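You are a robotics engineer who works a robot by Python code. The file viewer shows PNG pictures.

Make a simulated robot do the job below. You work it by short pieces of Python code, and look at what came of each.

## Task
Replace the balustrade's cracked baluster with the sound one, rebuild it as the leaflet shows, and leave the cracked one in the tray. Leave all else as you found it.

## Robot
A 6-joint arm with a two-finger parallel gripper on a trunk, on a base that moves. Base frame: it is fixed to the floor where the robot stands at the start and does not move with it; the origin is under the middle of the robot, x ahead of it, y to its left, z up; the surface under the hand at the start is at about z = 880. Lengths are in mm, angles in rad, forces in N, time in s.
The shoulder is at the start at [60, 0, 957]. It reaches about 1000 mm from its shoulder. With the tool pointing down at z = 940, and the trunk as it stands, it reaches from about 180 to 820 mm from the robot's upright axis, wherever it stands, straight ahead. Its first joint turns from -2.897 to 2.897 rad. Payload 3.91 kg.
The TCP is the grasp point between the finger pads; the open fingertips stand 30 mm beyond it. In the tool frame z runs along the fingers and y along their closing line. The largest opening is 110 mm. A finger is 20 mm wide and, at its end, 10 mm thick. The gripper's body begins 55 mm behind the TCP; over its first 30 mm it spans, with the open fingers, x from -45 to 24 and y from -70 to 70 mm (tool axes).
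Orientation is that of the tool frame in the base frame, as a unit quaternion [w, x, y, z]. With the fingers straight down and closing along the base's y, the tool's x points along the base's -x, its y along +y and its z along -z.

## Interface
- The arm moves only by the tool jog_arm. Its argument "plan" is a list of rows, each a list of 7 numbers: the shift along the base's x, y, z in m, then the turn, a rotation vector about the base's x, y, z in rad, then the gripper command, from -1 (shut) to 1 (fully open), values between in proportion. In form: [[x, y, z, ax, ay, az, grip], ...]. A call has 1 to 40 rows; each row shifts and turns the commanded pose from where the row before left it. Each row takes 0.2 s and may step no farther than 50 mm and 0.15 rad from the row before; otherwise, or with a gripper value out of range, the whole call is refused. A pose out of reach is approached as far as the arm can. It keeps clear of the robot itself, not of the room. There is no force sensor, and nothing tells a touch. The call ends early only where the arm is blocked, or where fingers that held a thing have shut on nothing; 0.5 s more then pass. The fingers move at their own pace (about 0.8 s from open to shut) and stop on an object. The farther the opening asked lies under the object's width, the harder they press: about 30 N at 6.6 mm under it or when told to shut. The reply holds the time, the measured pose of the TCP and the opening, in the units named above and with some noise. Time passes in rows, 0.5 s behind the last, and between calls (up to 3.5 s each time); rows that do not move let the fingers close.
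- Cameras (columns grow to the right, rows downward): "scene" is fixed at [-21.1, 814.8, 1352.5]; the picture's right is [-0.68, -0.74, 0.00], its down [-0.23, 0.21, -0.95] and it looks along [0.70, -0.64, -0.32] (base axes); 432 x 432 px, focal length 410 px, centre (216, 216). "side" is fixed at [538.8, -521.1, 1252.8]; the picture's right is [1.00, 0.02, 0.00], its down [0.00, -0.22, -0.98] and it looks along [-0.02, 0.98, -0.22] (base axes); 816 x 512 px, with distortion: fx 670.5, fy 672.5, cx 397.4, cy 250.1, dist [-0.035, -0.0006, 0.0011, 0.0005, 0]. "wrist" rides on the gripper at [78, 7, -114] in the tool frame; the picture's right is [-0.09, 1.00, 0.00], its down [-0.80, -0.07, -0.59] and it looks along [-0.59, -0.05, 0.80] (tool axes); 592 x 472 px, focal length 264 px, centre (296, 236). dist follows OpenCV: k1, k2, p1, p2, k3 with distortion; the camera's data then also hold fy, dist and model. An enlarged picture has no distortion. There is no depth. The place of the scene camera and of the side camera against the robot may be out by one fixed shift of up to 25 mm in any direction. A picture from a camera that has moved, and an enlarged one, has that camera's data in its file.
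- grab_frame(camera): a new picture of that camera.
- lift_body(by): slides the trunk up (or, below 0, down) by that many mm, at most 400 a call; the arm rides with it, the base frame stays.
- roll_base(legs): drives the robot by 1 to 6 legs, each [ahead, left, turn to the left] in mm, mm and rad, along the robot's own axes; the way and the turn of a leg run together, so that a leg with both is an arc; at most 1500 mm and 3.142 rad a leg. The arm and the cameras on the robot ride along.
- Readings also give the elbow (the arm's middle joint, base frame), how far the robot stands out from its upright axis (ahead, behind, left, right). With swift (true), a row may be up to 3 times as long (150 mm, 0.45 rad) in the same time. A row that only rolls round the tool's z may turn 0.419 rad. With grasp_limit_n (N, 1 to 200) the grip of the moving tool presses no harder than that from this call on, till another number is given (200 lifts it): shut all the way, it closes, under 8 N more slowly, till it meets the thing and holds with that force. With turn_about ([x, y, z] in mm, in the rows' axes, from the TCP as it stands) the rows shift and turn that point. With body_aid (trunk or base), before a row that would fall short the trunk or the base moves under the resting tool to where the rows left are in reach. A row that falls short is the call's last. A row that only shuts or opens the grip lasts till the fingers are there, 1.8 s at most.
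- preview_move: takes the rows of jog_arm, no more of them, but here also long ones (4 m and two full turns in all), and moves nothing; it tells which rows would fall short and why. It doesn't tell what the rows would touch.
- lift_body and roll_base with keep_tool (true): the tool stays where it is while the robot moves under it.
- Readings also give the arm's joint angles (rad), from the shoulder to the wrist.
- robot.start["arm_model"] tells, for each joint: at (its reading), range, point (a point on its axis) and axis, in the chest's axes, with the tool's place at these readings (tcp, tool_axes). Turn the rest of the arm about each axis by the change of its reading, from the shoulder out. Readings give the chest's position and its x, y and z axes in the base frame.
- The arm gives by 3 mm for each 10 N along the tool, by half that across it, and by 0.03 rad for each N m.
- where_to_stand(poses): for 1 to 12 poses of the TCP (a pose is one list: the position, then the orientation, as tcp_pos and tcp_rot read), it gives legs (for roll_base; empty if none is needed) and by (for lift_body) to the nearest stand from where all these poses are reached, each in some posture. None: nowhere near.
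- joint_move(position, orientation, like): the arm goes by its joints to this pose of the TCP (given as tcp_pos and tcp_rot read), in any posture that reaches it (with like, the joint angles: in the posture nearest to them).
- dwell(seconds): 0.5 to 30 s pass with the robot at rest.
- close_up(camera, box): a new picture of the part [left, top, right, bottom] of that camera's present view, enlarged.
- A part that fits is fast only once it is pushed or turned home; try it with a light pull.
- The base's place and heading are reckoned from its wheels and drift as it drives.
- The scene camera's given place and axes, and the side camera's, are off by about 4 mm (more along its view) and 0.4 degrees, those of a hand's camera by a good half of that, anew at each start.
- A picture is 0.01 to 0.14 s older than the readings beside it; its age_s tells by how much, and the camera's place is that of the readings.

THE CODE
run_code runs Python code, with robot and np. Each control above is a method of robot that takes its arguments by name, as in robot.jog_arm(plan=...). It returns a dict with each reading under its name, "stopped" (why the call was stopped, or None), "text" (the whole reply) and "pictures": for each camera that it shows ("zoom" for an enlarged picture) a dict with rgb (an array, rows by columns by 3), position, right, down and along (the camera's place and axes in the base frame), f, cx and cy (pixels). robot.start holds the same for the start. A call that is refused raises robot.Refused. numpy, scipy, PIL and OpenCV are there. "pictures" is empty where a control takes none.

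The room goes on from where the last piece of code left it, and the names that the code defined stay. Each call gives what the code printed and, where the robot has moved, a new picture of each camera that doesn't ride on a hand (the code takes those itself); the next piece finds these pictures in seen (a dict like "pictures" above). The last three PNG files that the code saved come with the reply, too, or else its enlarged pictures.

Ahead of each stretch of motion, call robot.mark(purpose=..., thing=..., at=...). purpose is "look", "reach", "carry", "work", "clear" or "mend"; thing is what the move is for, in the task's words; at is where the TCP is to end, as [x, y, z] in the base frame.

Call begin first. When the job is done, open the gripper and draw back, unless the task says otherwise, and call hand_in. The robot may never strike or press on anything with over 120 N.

Request:
begin()

```text
The code runs in /workdir/runs/start0.
clock: 0.0
tcp_pos: [461.2, 39.6, 1122.3]
tcp_rot: [0.0, -0.001, 1.0, 0.0]
grip_width: 110.1
joint angles: [-0.26, 0.204, 0.0, 1.396, 0.0, 1.541, 0.26]
elbow: [96.7, 7.7, 1387.6]
trunk travel left (down, up): [-372.0, 168.0]
robot x, y, heading: [2.2, 2.3, 0.003]
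stands out: [505.0, 280.0, 280.0, 280.0]
chest position: [0.7, 0.2, 956.6]
chest axes: [[1.0, 0.0, -0.0005], [0.0, 1.0, -0.0002], [0.0005, 0.0002, 1.0]]
at 0 s; pictures: scene, side
```

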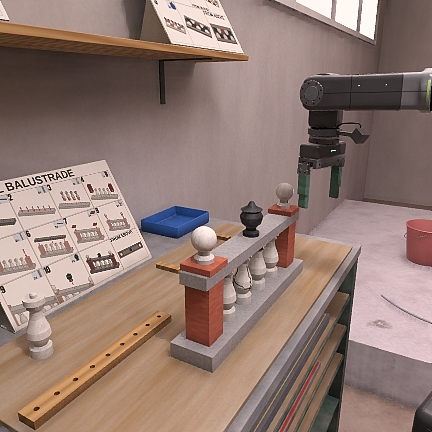

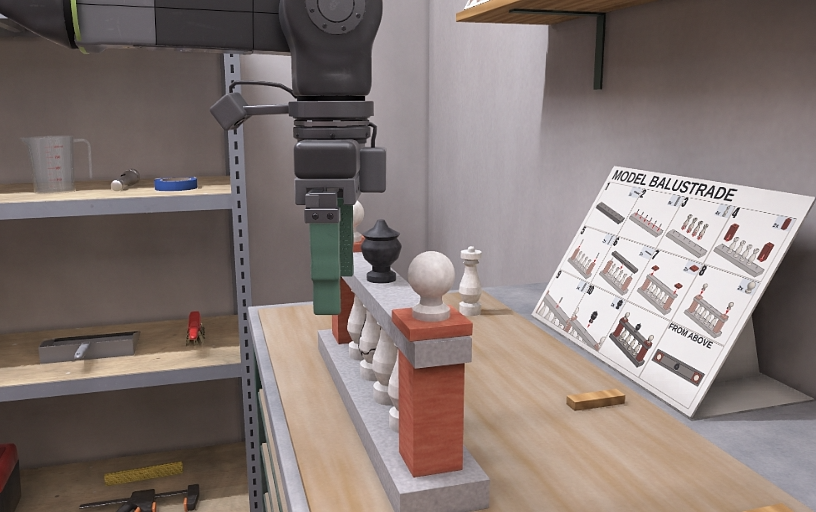

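```python
from PIL import Image
import cv2, json
def save(p,name):
    Image.fromarray(p['rgb'] if isinstance(p,dict) else p).save(name)
print({k:v for k,v in robot.start.items() if k not in('pictures',)})
for k,p in robot.start['pictures'].items(): print(k,{a:b for a,b in p.items() if a!='rgb'})
def zoom(cam,box,name=None):
    r=robot.close_up(camera=cam,box=box); p=r['pictures']['zoom']
    if name: save(p,name)
    return p
z=zoom('side',[525,150,816,430],'a.png'); print(z['rgb'].shape,{a:b for a,b in z.items() if a!='rgb'})
z=zoom('scene',[0,150,170,330],'b.png')
w=robot.grab_frame(camera='wrist')['pictures']['wrist']; save(w,'c.png'); print({a:b for a,b in w.items() if a!='rgb'})
```

```text
{'stopped': None, 'text': 'clock: 0.0\ntcp_pos: [461.2, 39.6, 1122.3]\ntcp_rot: [0.0, -0.001, 1.0, 0.0]\ngrip_width: 110.1\njoint angles: [-0.26, 0.204, 0.0, 1.396, 0.0, 1.541, 0.26]\nelbow: [96.7, 7.7, 1387.6]\ntrunk travel left (down, up): [-372.0, 168.0]\nrobot x, y, heading: [2.2, 2.3, 0.003]\nstands out: [505.0, 280.0, 280.0, 280.0]\nchest position: [0.7, 0.2, 956.6]\nchest axes: [[1.0, 0.0, -0.0005], [0.0, 1.0, -0.0002], [0.0005, 0.0002, 1.0]]', 'clock': 0.0, 'tcp_pos': [461.2, 39.6, 1122.3], 'tcp_rot': [0.0, -0.001, 1.0, 0.0], 'grip_width': 110.1, 'joint angles': [-0.26, 0.204, 0.0, 1.396, 0.0, 1.541, 0.26], 'elbow': [96.7, 7.7, 1387.6], 'trunk travel left (down, up)': [-372.0, 168.0], 'robot x, y, heading': [2.2, 2.3, 0.003], 'stands out': [505.0, 280.0, 280.0, 280.0], 'chest position': [0.7, 0.2, 956.6], 'chest axes': [[1.0, 0.0, -0.0005], [0.0, 1.0, -0.0002], [0.0005, 0.0002, 1.0]], 'arm_model': {'at': [-0.25953, 0.20368, 0.0, 1.39644, 0.0, 1.54147, 0.25953], 'range': [[-2.86234, 2.86234], [-1.46608, 2.05949], [0.0, 0.0], [0.03491, 2.6529], [-2.86234, 2.86234], [-2.00713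, 2.00713], [-3.00197, 3.00197]], 'point': [[59.6, -0.1, -179.9], [59.5, -0.2, 0.1], [84.7, 6.5, 126.5], [96.1, 9.5, 431.4], [206.0, 38.7, 378.1], [459.2, 38.5, 371.1], [459.2, 38.5, 301.1]], 'axis': [[0.0005, 0.0002, -1.0], [-0.2565, 0.9665, 0.0001], [0.0, 0.0, 0.0], [-0.2565, 0.9665, 0.0001], [0.9661, 0.2564, -0.0288], [-0.2566, 0.9665, 0.0], [0.0005, 0.0001, -1.0]], 'slides': [False, False, False, False, False, False, False], 'tcp': [459.3, 38.6, 166.1], 'tool_axes': [[-1.0, 0.0, -0.0005], [0.0, 1.0, 0.0001], [0.0005, 0.0001, -1.0]]}}
scene {'position': array([ -21.1,  814.8, 1352.5]), 'right': array([-0.6767, -0.7362,  0.    ]), 'down': array([-0.2325,  0.2137, -0.9488]), 'along': array([ 0.6986, -0.6421, -0.3158]), 'f': 409.8, 'cx': 216.0, 'cy': 216.0, 'age_s': 0.021}
wrist {'position': array([ 383.6,   45.5, 1237.2]), 'right': array([ 0.0883,  0.9961, -0.0014]), 'down': array([ 0.8018, -0.0703,  0.5935]), 'along': array([ 0.5911, -0.0535, -0.8049]), 'f': 264.0, 'cx': 296.0, 'cy': 236.0, 'age_s': 0.024}
side {'position': array([ 538.8, -521.1, 1252.8]), 'right': array([0.9998, 0.0201, 0.    ]), 'down': array([ 0.0043, -0.2157, -0.9765]), 'along': array([-0.0196,  0.9763, -0.2157]), 'f': 670.5, 'cx': 397.4, 'cy': 250.1, 'fy': 672.5, 'dist': array([-0.035 , -0.0006,  0.0011,  0.0005,  0.    ]), 'model': 'radial', 'age_s': 0.021}
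(510, 816, 3) {'position': array([ 538.8, -521.1, 1252.8]), 'right': array([0.9998, 0.0201, 0.    ]), 'down': array([ 0.0043, -0.2157, -0.9765]), 'along': array([-0.0196,  0.9763, -0.2157]), 'f': 1206.4, 'cx': 43.1, 'cy': 182.7, 'age_s': 0.021}
{'position': array([ 383.6,   45.5, 1237.2]), 'right': array([ 0.0883,  0.9961, -0.0014]), 'down': array([ 0.8018, -0.0703,  0.5935]), 'along': array([ 0.5911, -0.0535, -0.8049]), 'f': 264.0, 'cx': 296.0, 'cy': 236.0, 'age_s': 0.024}
at 0 s; pictures: a.png, b.png, c.png
```

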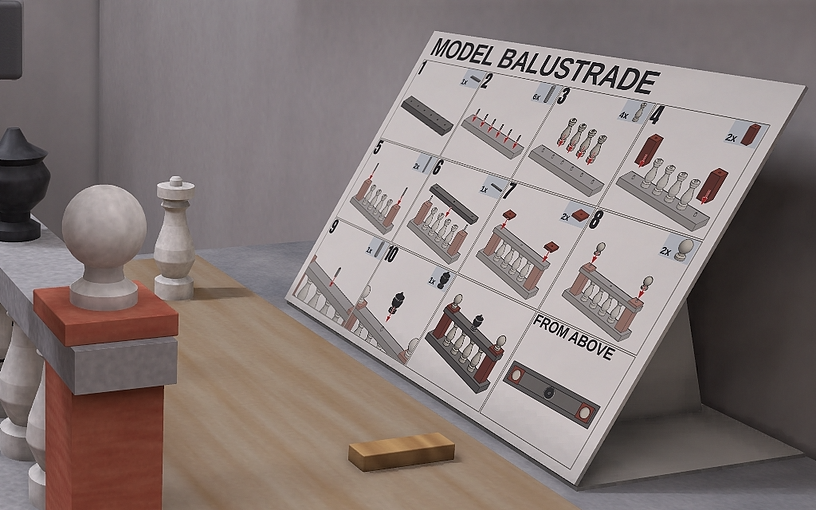

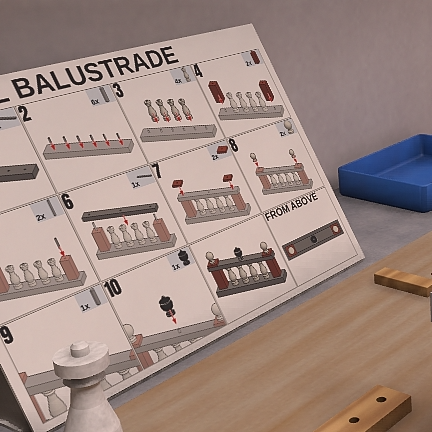

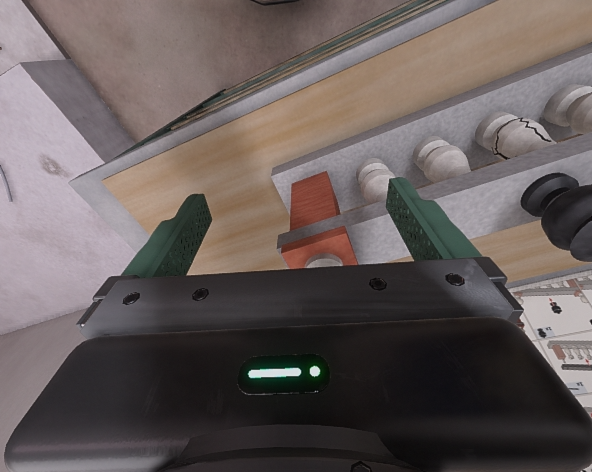

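```python
z=zoom('side',[580,175,716,260],'a.png')
z=zoom('side',[670,190,806,290],'b.png')
z=zoom('side',[550,225,686,310],'c.png')
```

```text
at 0 s; pictures: a.png, b.png, c.png
```

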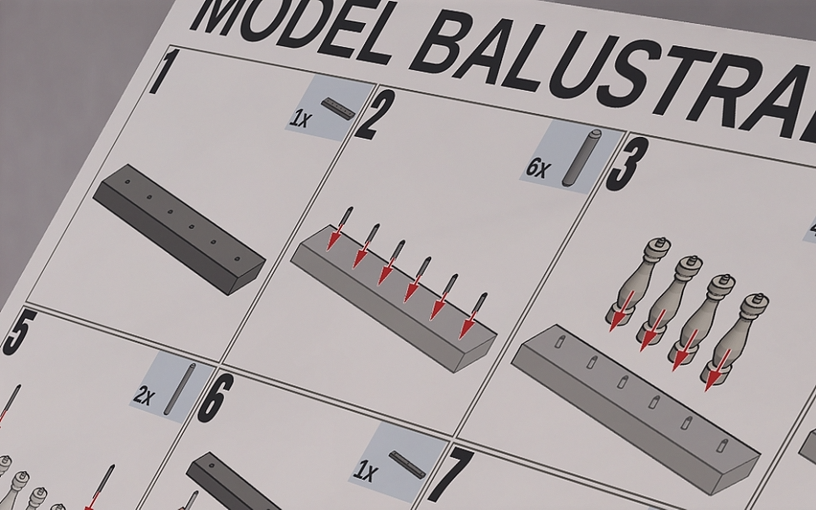

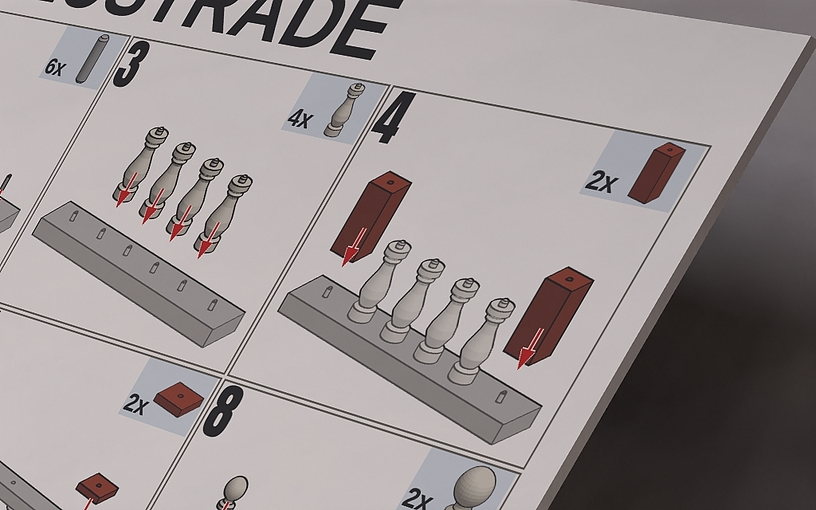

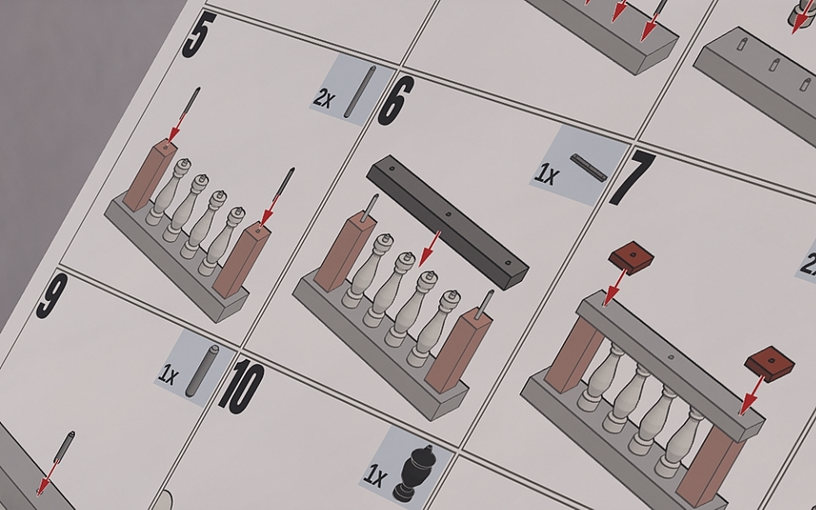

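```python
z=zoom('side',[625,250,761,340],'a.png')
z=zoom('side',[530,270,666,370],'b.png')
z=zoom('side',[595,305,731,400],'c.png')
```

```text
at 0 s; pictures: a.png, b.png, c.png
```

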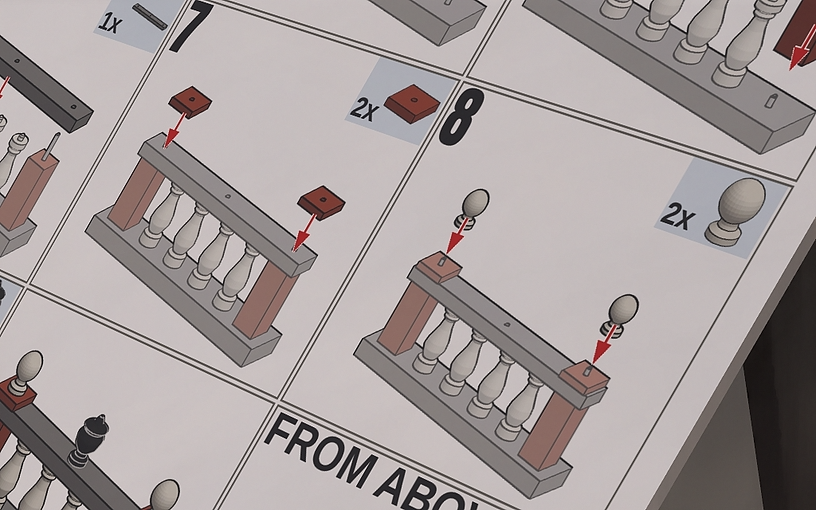

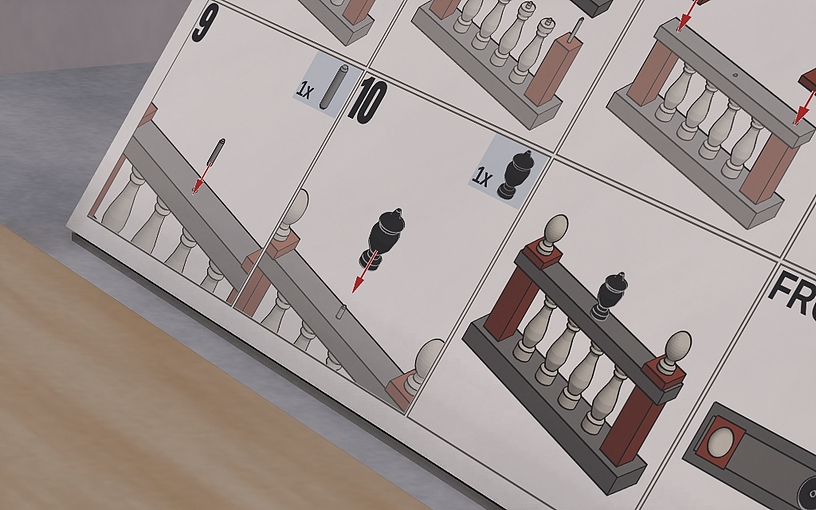

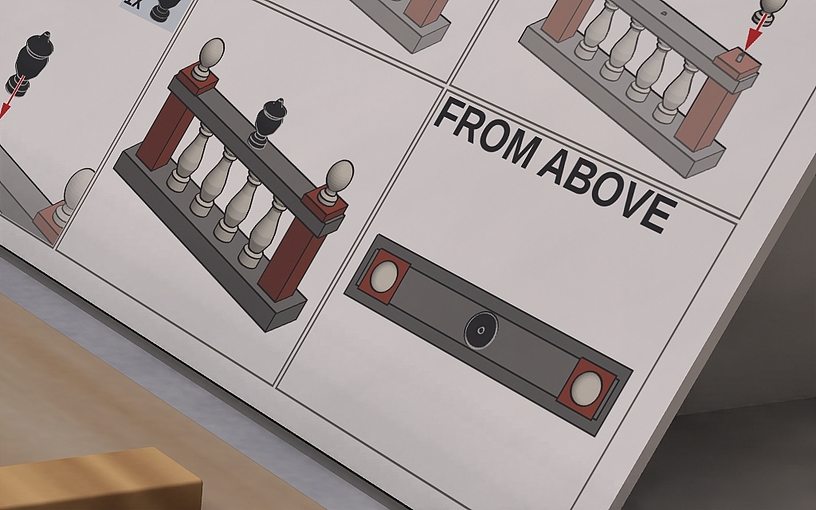

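```python
z=zoom('scene',[150,170,330,380],'a.png')
z=zoom('side',[290,190,520,512],'b.png')
z=zoom('scene',[0,270,190,432],'c.png')
```

```text
at 0 s; pictures: a.png, b.png, c.png
```

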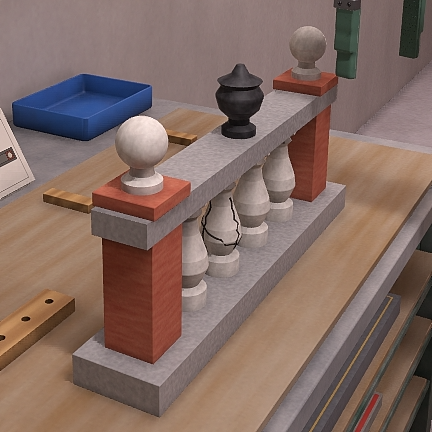

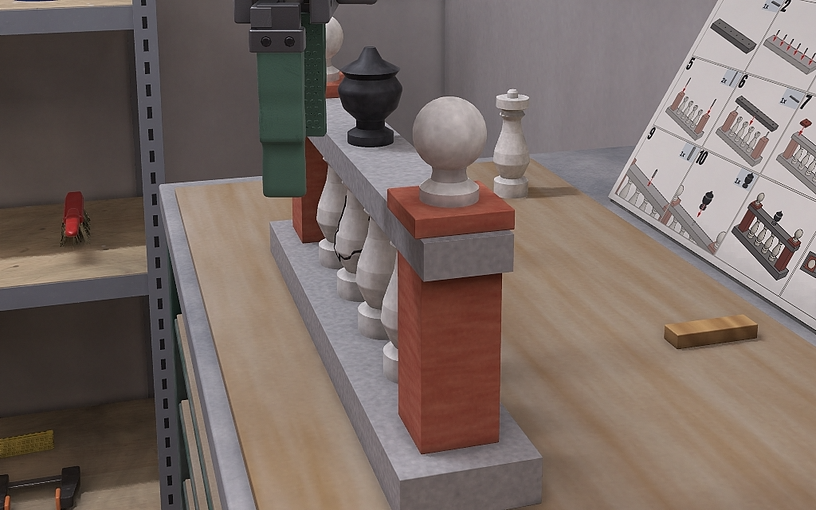

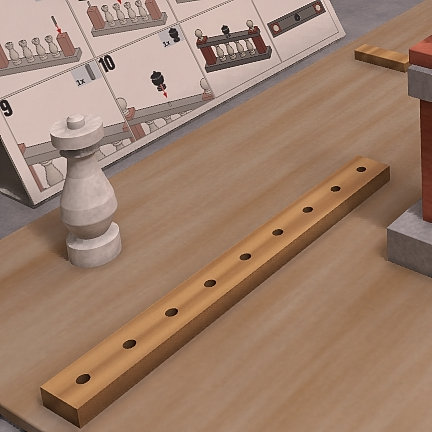

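```python
def big(p,name,s=2):
    im=Image.fromarray(p['rgb']); im.resize((im.width*s,im.height*s),Image.LANCZOS).save(name)
z=zoom('scene',[130,190,260,290]); big(z,'a.png')
z=zoom('side',[520,340,816,512],'b.png')
s=robot.grab_frame(camera='scene')['pictures']['scene']; big(s,'c.png')
```

```text
at 0 s; pictures: a.png, b.png, c.png
```

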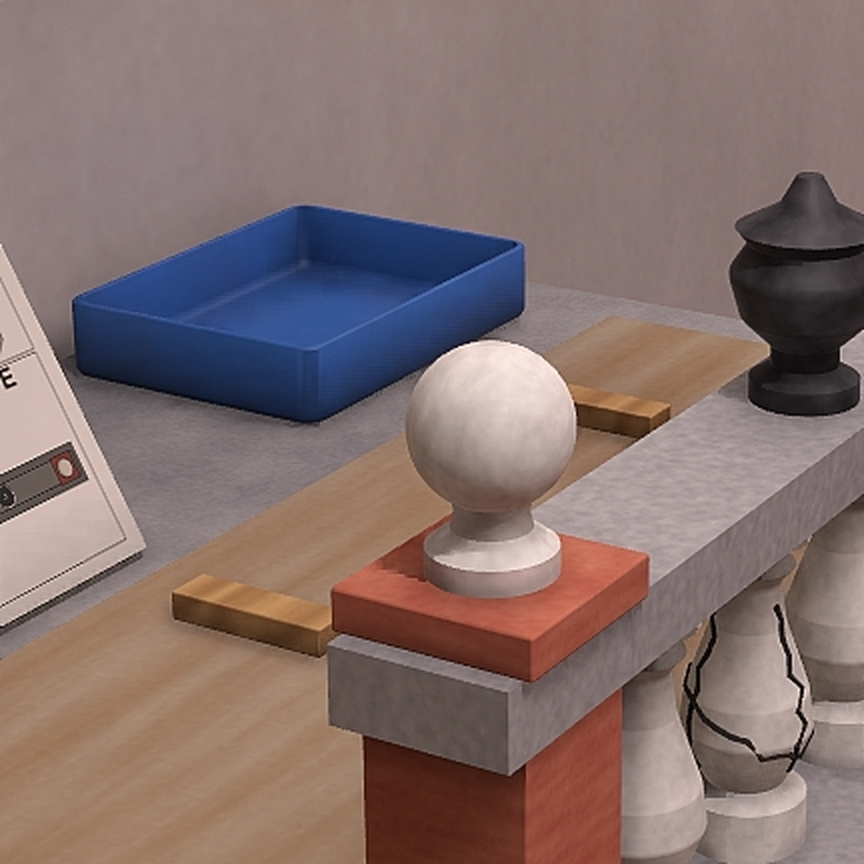

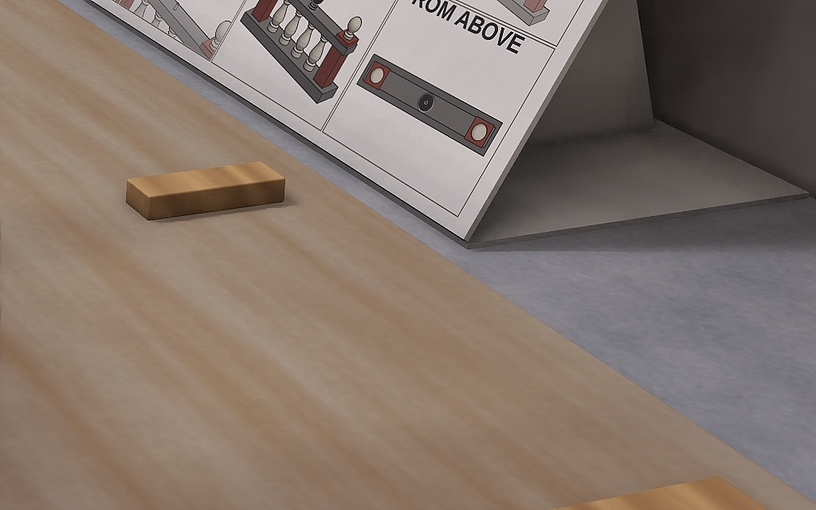

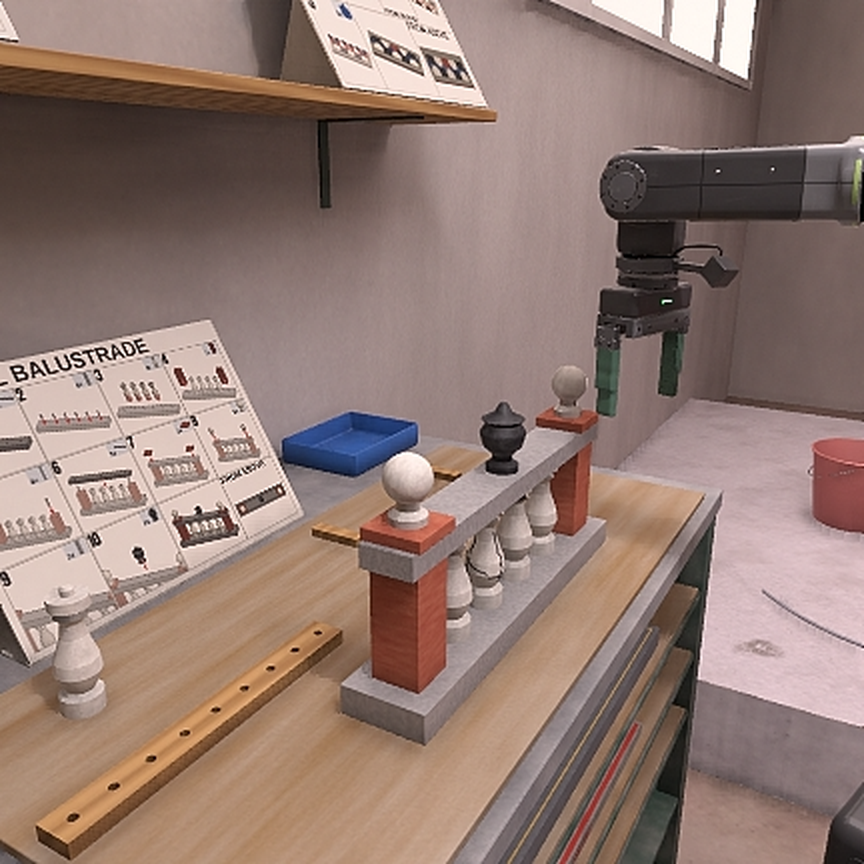

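```python
from scipy.spatial.transform import Rotation as Rot
from scipy.optimize import least_squares
np.set_printoptions(precision=2,suppress=True,linewidth=160)
def camK(p): return np.array([[p['f'],0,p['cx']],[0,p.get('fy',p['f']),p['cy']],[0,0,1.]])
def camR(p):
    M=np.array([p['right'],p['down'],p['along']]); u,s,vt=np.linalg.svd(M); return u@vt
def ray(p,uv):
    if 'dist' in p: x,y=cv2.undistortPoints(np.array([[uv]],float),camK(p),np.array(p['dist']))[0,0]
    else: x,y=(uv[0]-p['cx'])/p['f'],(uv[1]-p['cy'])/p.get('fy',p['f'])
    d=camR(p).T@np.array([x,y,1.]); return np.array(p['position'],float),d/np.linalg.norm(d)
def proj(p,P):
    P=np.atleast_2d(P); c=(P-p['position'])@camR(p).T
    if 'dist' in p: return cv2.projectPoints(c.reshape(-1,1,3),np.zeros(3),np.zeros(3),camK(p),np.array(p['dist']))[0].reshape(-1,2)
    return np.c_[p['cx']+p['f']*c[:,0]/c[:,2],p['cy']+p.get('fy',p['f'])*c[:,1]/c[:,2]]
def onz(p,uv,z):
    o,d=ray(p,uv); return o+d*(z-o[2])/d[2]
def tri(*obs):
    A=np.zeros((3,3));b=np.zeros(3);rs=[ray(p,uv) for p,uv in obs]
    for o,d in rs:
        M=np.eye(3)-np.outer(d,d);A+=M;b+=M@o
    X=np.linalg.solve(A,b); return X,[round(float(np.linalg.norm(np.cross(X-o,d))),2) for o,d in rs]
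Z={}
Z['sc_L']=zoom('scene',[165,220,245,300]); big(Z['sc_L'],'a.png')
Z['sc_R']=zoom('scene',[235,175,315,255]); big(Z['sc_R'],'b.png')
Z['sd_R']=zoom('side',[340,240,530,375]); save(Z['sd_R'],'c.png')
Z['sc_Lb']=zoom('scene',[165,295,245,375]); Z['sc_Rb']=zoom('scene',[230,230,310,310]); Z['sd_Rb']=zoom('side',[340,385,530,512])
Z['sd_L']=zoom('side',[280,190,460,302]); Z['sd_Lb']=zoom('side',[270,290,450,402])
Z['sc_full']=robot.grab_frame(camera='scene')['pictures']['scene'];Z['sd_full']=robot.grab_frame(camera='side')['pictures']['side'];Z['w_full']=w
```

```text
at 0 s; pictures: a.png, b.png, c.png
```

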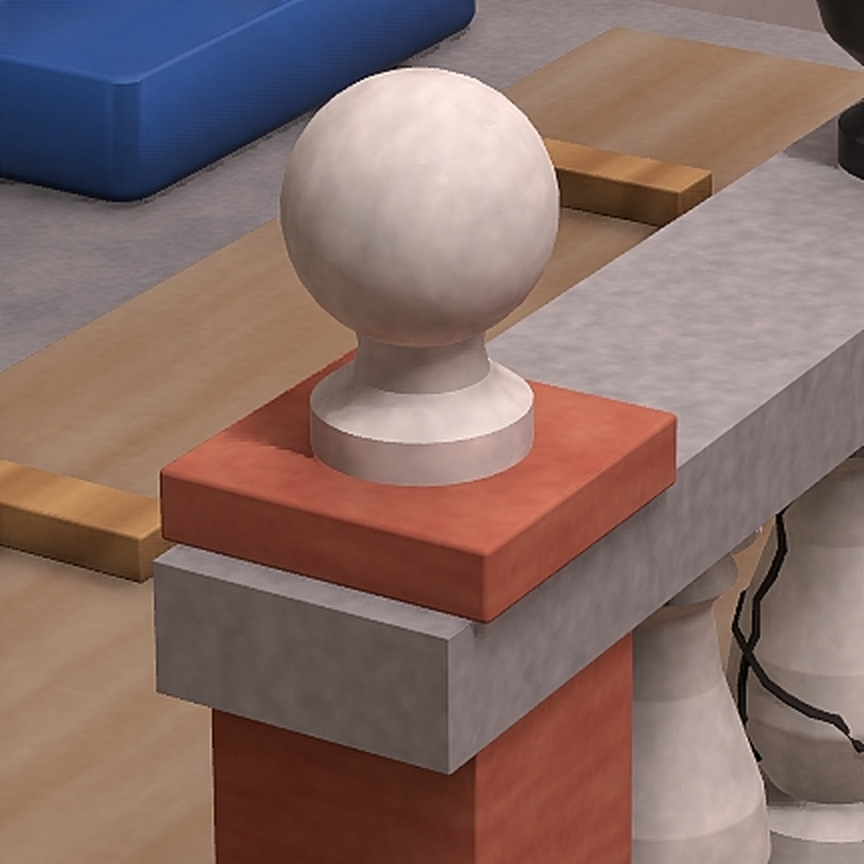

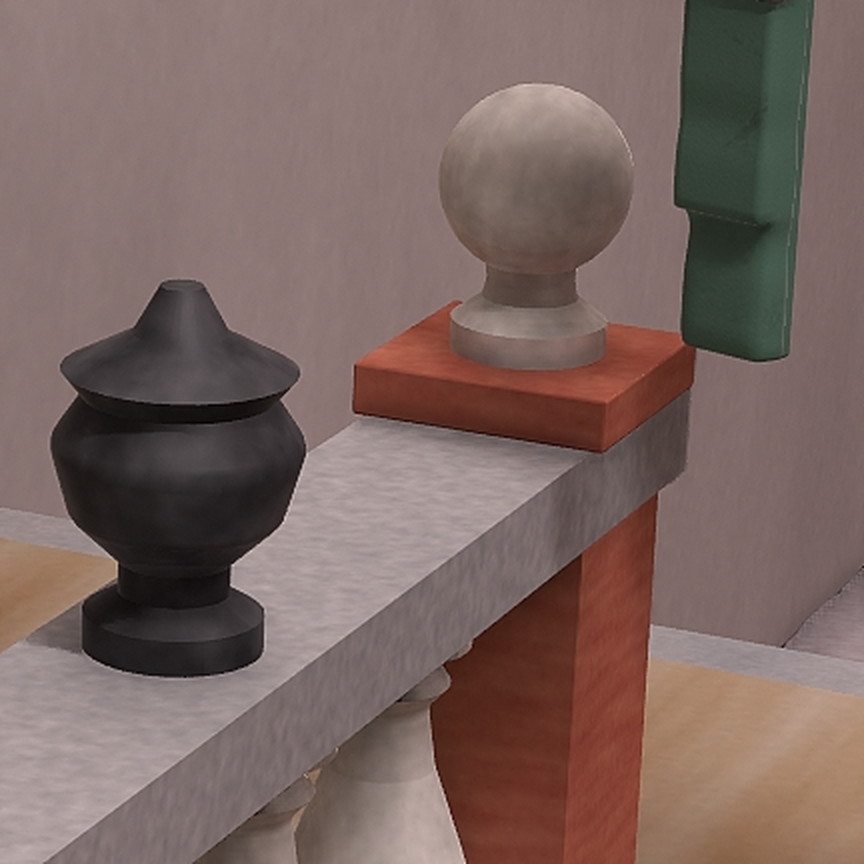

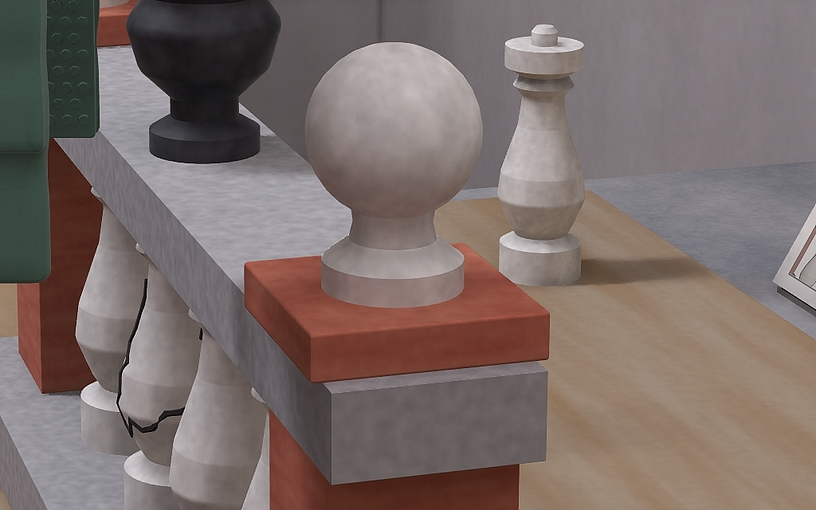

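```python
big(Z['sc_Lb'],'a.png');big(Z['sc_Rb'],'b.png');save(Z['sd_Rb'],'c.png')
```

```text
at 0 s; pictures: a.png, b.png, c.png
```

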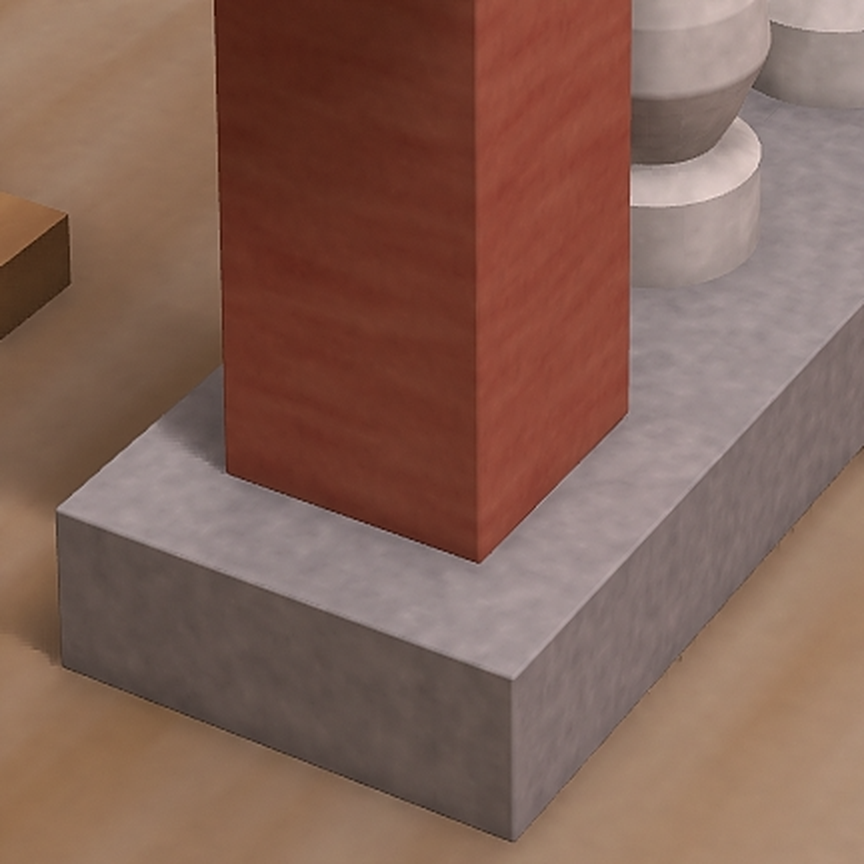

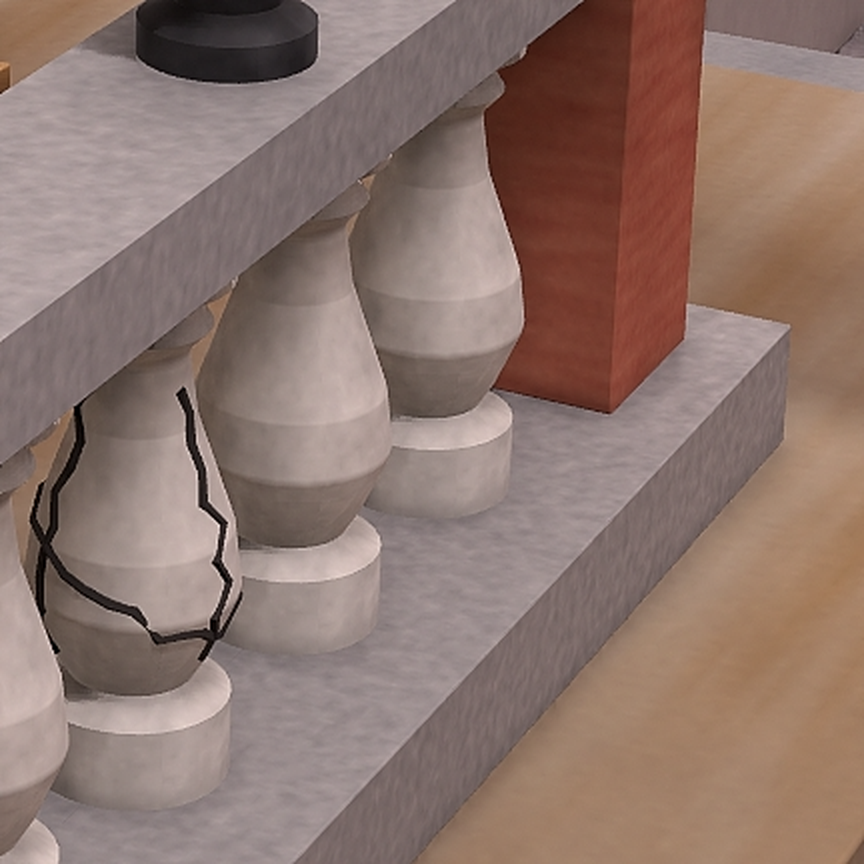

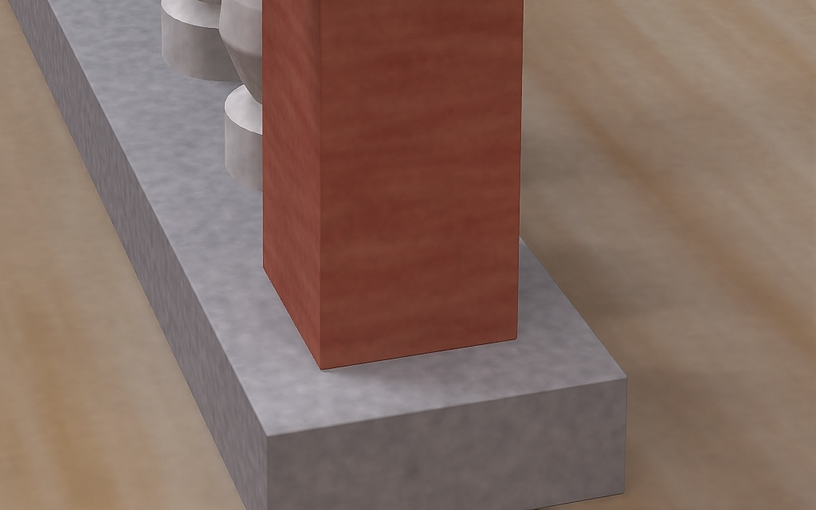

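```python
Z['w_R']=zoom('wrist',[255,140,425,275]); big(Z['w_R'],'a.png')
Z['w_M']=zoom('wrist',[380,60,592,270]); big(Z['w_M'],'b.png')
save(Z['sd_Lb'],'c.png')
for k in ['w_R','w_M']: print({a:b for a,b in Z[k].items() if a!='rgb'})
```

```text
{'position': array([ 383.6,   45.5, 1237.2]), 'right': array([ 0.09,  1.  , -0.  ]), 'down': array([ 0.8 , -0.07,  0.59]), 'along': array([ 0.59, -0.05, -0.8 ]), 'f': 919.5, 'cx': 142.8, 'cy': 335.2, 'age_s': 0.024}
{'position': array([ 383.6,   45.5, 1237.2]), 'right': array([ 0.09,  1.  , -0.  ]), 'down': array([ 0.8 , -0.07,  0.59]), 'along': array([ 0.59, -0.05, -0.8 ]), 'f': 593.5, 'cx': -73.3, 'cy': 395.6, 'age_s': 0.024}
at 0 s; pictures: a.png, b.png, c.png
```

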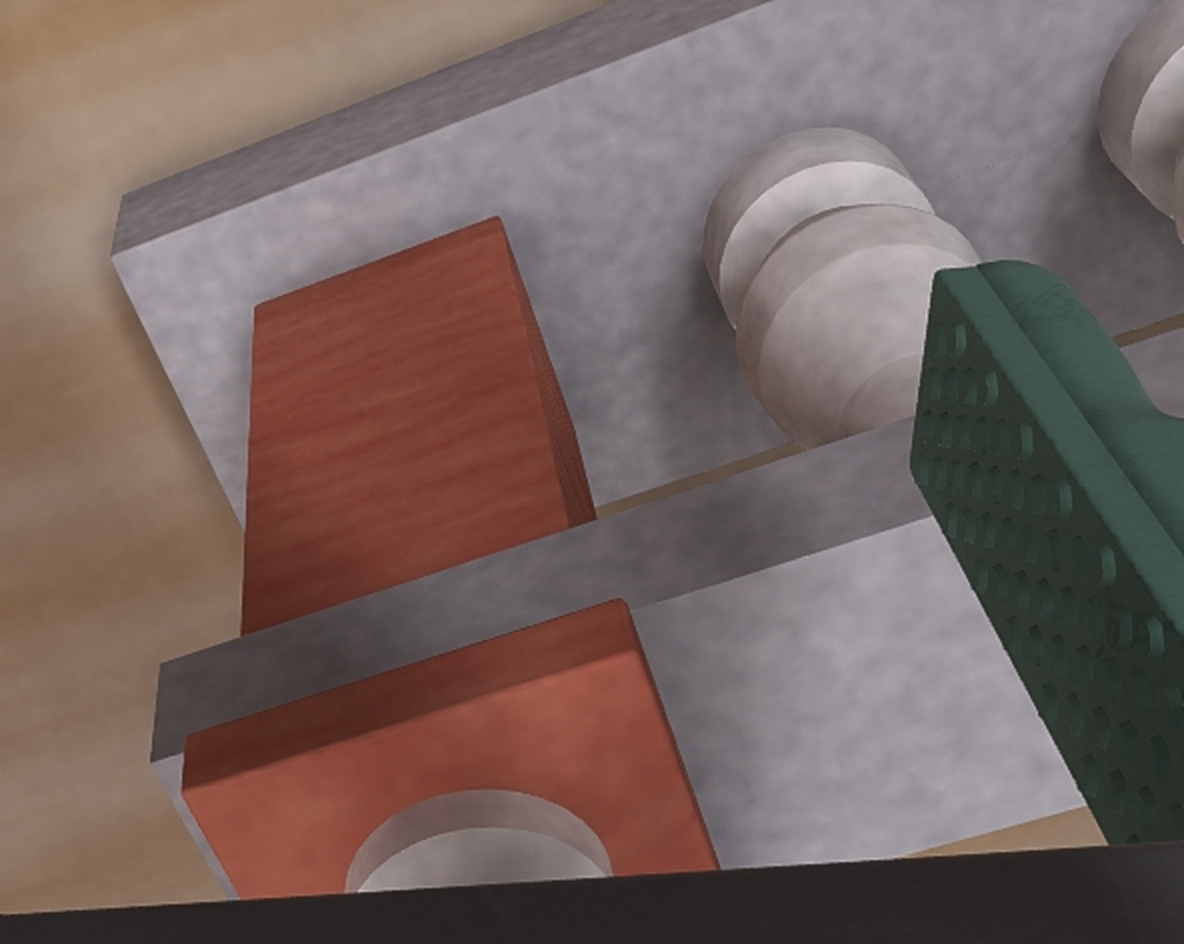

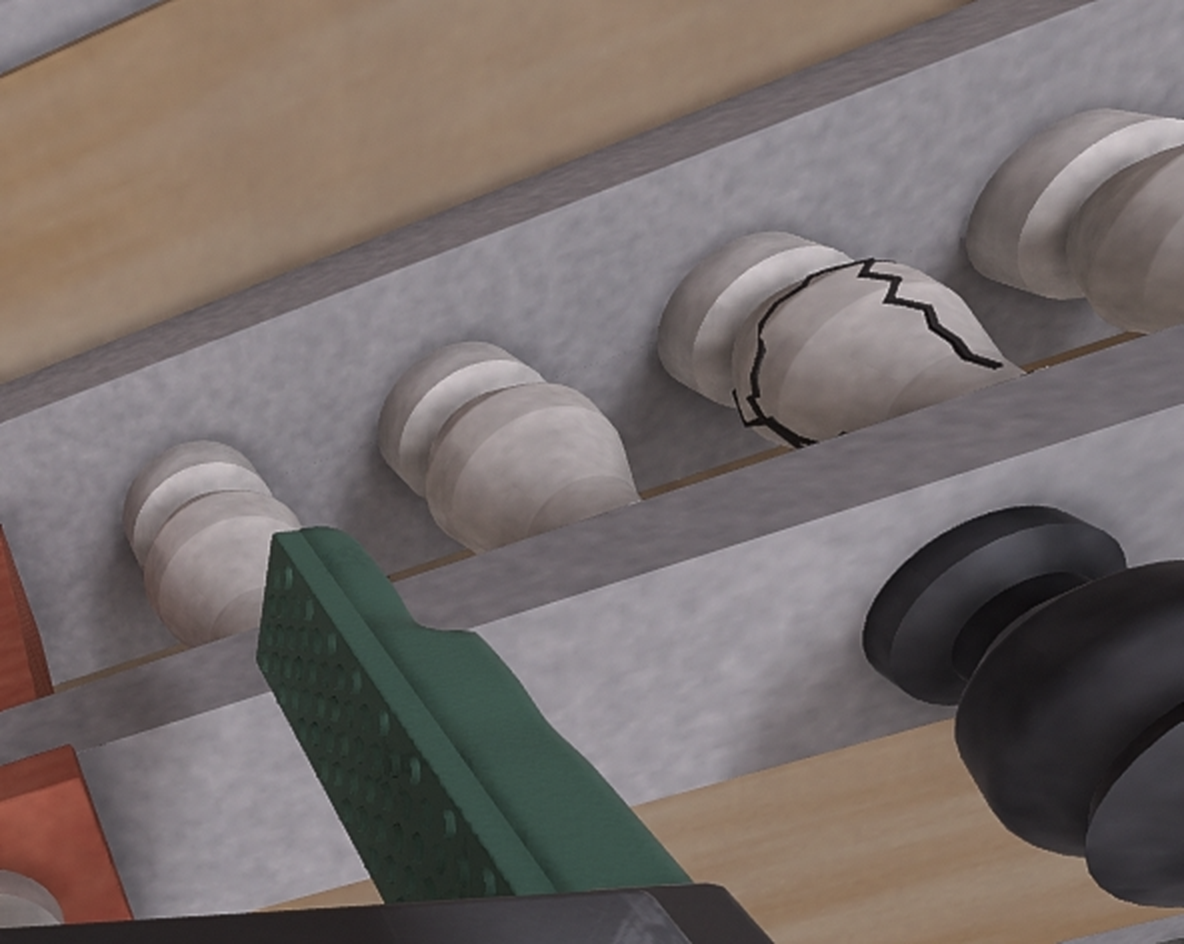

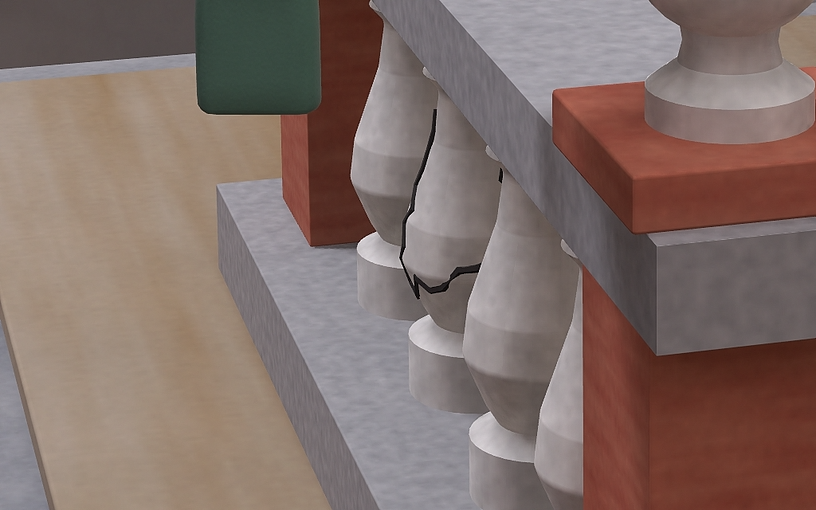

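```python
names=['x0','y0','z0','yaw','BL','BW','BH','S','PW','zr0','zr1','RL','RW','CW','zc','zb']
p0=dict(x0=520,y0=200,z0=880,yaw=0.25,BL=190,BW=37,BH=28,S=155,PW=22,zr0=140,zr1=160,RL=185,RW=24,CW=26,zc=170,zb=205)
def Rz(a): return np.array([[np.cos(a),-np.sin(a),0],[np.sin(a),np.cos(a),0],[0,0,1.]])
def M2W(m,q): return np.array([m['x0'],m['y0'],m['z0']])+np.array(q,float)@Rz(m['yaw']).T
def feat(m,k):
    t=k[0]
    if t=='base': return [k[1]*m['BW'],k[2]*m['BL'],m['BH']*k[3]]
    if t=='rail': return [k[1]*m['RW'],k[2]*m['RL'],m['zr1'] if k[3] else m['zr0']]
    if t=='post': return [k[2]*m['PW'],k[1]*m['S']+k[3]*m['PW'],m['BH']]
    if t=='cap': return [k[2]*m['CW'],k[1]*m['S']+k[3]*m['CW'],m['zc'] if k[4] else m['zr1']]
    if t=='ball': return [0,k[1]*m['S'],m['zb']]
OB=[]
def add(img,s,lst):
    for k,uv in lst: OB.append((img,k,np.array(uv,float)/s))
add('sc_L',2,[(('cap',1,1,1,1),(161,471)),(('cap',1,-1,1,1),(485,556)),(('cap',1,-1,-1,1),(677,415)),(('cap',1,1,1,0),(163,539)),(('cap',1,-1,1,0),(485,623)),(('cap',1,-1,-1,0),(676,483)),
 (('rail',1,1,1),(155,563)),(('rail',-1,1,1),(448,639)),(('rail',1,1,0),(157,691)),(('rail',-1,1,0),(449,773)),(('ball',1),(420,207))])
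add('sc_R',2,[(('cap',-1,1,1,1),(354,365)),(('cap',-1,-1,1,1),(606,404)),(('cap',-1,1,1,0),(353,413)),(('cap',-1,-1,1,0),(603,452)),(('cap',-1,-1,-1,0),(693,386)),(('rail',-1,-1,0),(686,472)),(('ball',-1),(536.5,180))])
add('sd_R',1,[(('cap',-1,-1,1,1),(245,263)),(('cap',-1,-1,-1,1),(311,336)),(('cap',-1,1,-1,1),(550,313)),(('cap',-1,1,1,1),(466,243)),(('cap',-1,-1,1,0),(245,305)),(('cap',-1,-1,-1,0),(311,383)),(('cap',-1,1,-1,0),(549,359)),
 (('rail',-1,-1,1),(331,392)),(('rail',1,-1,1),(547,371)),(('rail',-1,-1,0),(332,484)),(('rail',1,-1,0),(546,461)),(('ball',-1),(394,131))])
add('sc_Lb',2,[(('base',1,1,1),(57,511)),(('base',-1,1,1),(513,680)),(('base',1,1,0),(63,665)),(('base',-1,1,0),(514,842)),(('post',1,1,1),(227,472)),(('post',1,-1,1),(479,563)),(('post',1,-1,-1),(628,412))])
add('sc_Rb',2,[(('base',-1,-1,1),(790,325)),(('base',-1,-1,0),(784,440)),(('post',-1,-1,1),(610,413)),(('post',-1,-1,-1),(685,339))])
add('sd_Rb',1,[(('base',-1,-1,1),(268,436)),(('base',1,-1,1),(626,377)),(('base',1,-1,0),(624,493)),(('post',-1,-1,1),(263,266)),(('post',-1,-1,-1),(322,369)),(('post',-1,1,-1),(517,339))])
add('sd_Lb',1,[(('base',-1,1,1),(217,184)),(('base',-1,1,0),(219,265)),(('post',1,-1,1),(283,197)),(('post',1,-1,-1),(311,246))])
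add('w_R',2,[(('base',-1,-1,1),(111,256)),(('base',-1,-1,0),(123,196)),(('post',-1,-1,-1),(255,305)),(('post',-1,-1,1),(498,215)),(('rail',-1,-1,0),(161,663)),(('rail',-1,-1,1),(151,762)),
 (('cap',-1,-1,-1,0),(187,737)),(('cap',-1,-1,1,0),(623,598)),(('cap',-1,-1,-1,1),(182,793)),(('cap',-1,-1,1,1),(640,647))])
def corr(p,cam,C):
    q=dict(p); R=camR(p)
    if cam=='w':
        q['position']=p['position']+R.T@C['w'][:3]
    else: q['position']=p['position']+C['shift']+R.T@C[cam][:3]
    R2=(R.T@Rot.from_rotvec(C[cam][3:]).as_matrix()).T
    q['right'],q['down'],q['along']=R2; return q
def unpack(x):
    m=dict(zip(names,x[:16])); C=dict(shift=x[16:19],sc=x[19:25],sd=x[25:31],w=x[31:37]); return m,C
def res(x):
    m,C=unpack(x); r=[]
    for img,k,uv in OB: r+=list((proj(corr(Z[img],img.split('_')[0],C),M2W(m,feat(m,k)))[0]-uv)/0.8)
    r+=list(C['shift']/14)
    for c,s in(('sc',1),('sd',1),('w',.55)): r+=list(C[c]/(s*np.array([2.5,2.5,4,.004,.004,.004])))
    return np.array(r)
x0=np.r_[[p0[n] for n in names],np.zeros(21)]
sol=least_squares(res,x0,x_scale='jac'); m,C=unpack(sol.x)
cov=np.linalg.inv(sol.jac.T@sol.jac)
print({k:(round(v,3),round(s,3)) for (k,v),s in zip(m.items(),np.sqrt(np.diag(cov)))}); 
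for k,v in C.items(): print(k,v[:3],v[3:]*1000)
print(np.sqrt(np.mean(sol.fun[:-21]**2)), np.abs(sol.fun).max())
Z['sd_F']=zoom('side',[260,180,420,325]); save(Z['sd_F'],'a.png')
Z['sc_F']=zoom('scene',[280,140,360,220]); big(Z['sc_F'],'b.png')
big(w,'c.png')
```

```text
{'x0': (np.float64(494.806), np.float64(1.878)), 'y0': (np.float64(227.982), np.float64(1.581)), 'z0': (np.float64(890.098), np.float64(2.384)), 'yaw': (np.float64(0.296), np.float64(0.002)), 'BL': (np.float64(225.59), np.float64(0.841)), 'BW': (np.float64(42.399), np.float64(0.179)), 'BH': (np.float64(29.645), np.float64(0.186)), 'S': (np.float64(180.267), np.float64(0.692)), 'PW': (np.float64(23.813), np.float64(0.11)), 'zr0': (np.float64(140.485), np.float64(0.58)), 'zr1': (np.float64(162.696), np.float64(0.656)), 'RL': (np.float64(215.43), np.float64(0.818)), 'RW': (np.float64(26.057), np.float64(0.124)), 'CW': (np.float64(28.848), np.float64(0.116)), 'zc': (np.float64(173.974), np.float64(0.696)), 'zb': (np.float64(212.724), np.float64(0.845))}
shift [-9.45 -3.07 -4.39] []
sc [0.18 3.9  2.37] [10.43  3.75  1.76]
sd [ 0.08 -3.72 -2.63] [ 1.59 -1.28  2.66]
w [0.04 0.1  0.05] [ 0.24 -1.33 -2.01]
0.9428675936946033 2.7943302930640357
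at 0 s; pictures: a.png, b.png, c.png
```

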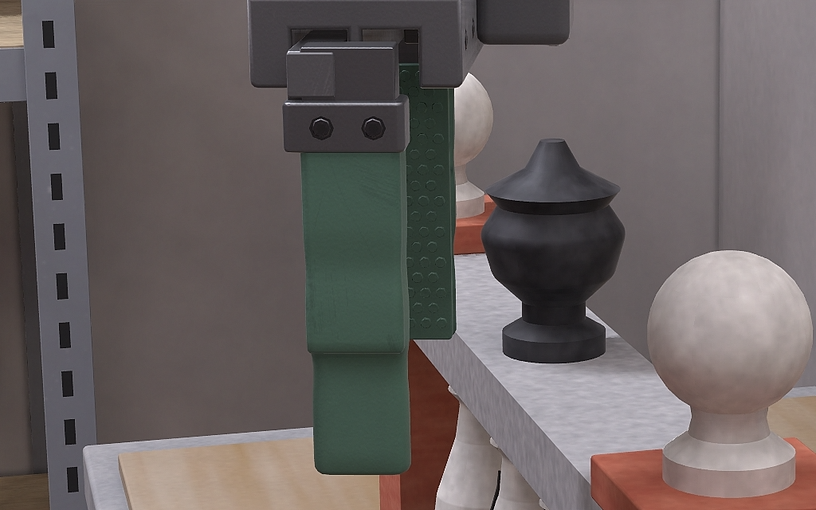

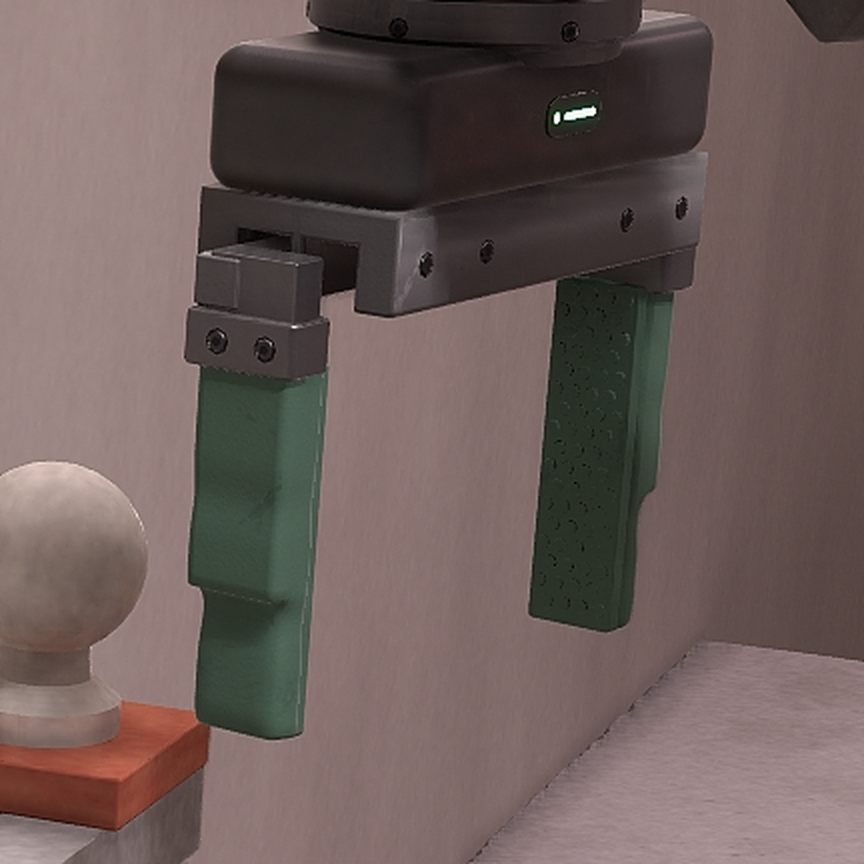

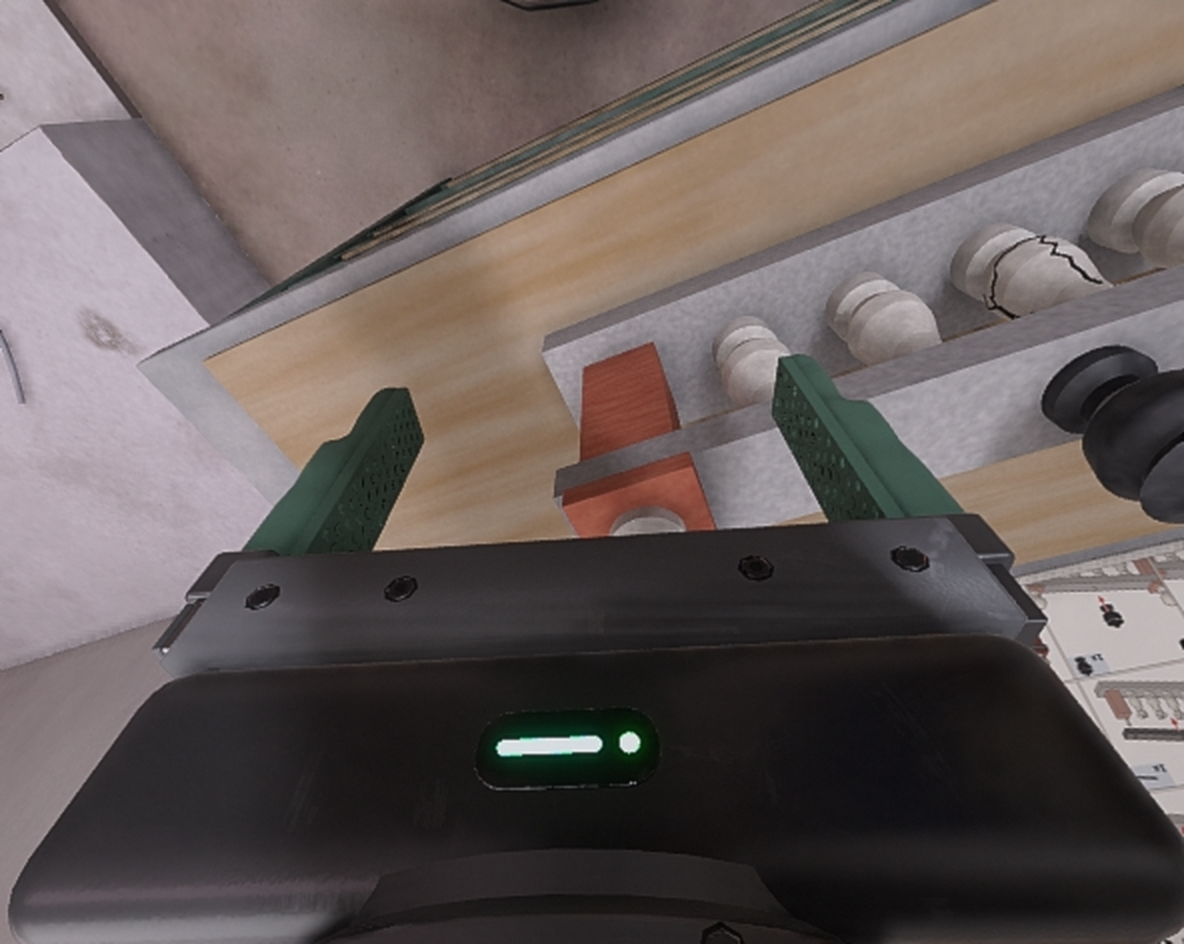

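```python
for i in range(3):
    r=robot.grab_frame(camera='wrist'); print(r['text'], r['pictures']['wrist']['position'])
Z['w_F1']=zoom('wrist',[140,175,240,255]); big(Z['w_F1'],'a.png')
Z['w_F2']=zoom('wrist',[360,160,460,240]); big(Z['w_F2'],'b.png')
print([a for a in dir(robot) if not a.startswith('_')])
```

```text
taken [ 383.6   45.5 1237.2]
taken [ 383.6   45.5 1237.2]
taken [ 383.6   45.5 1237.2]
['Refused', 'start']
at 0 s; pictures: a.png, b.png
```

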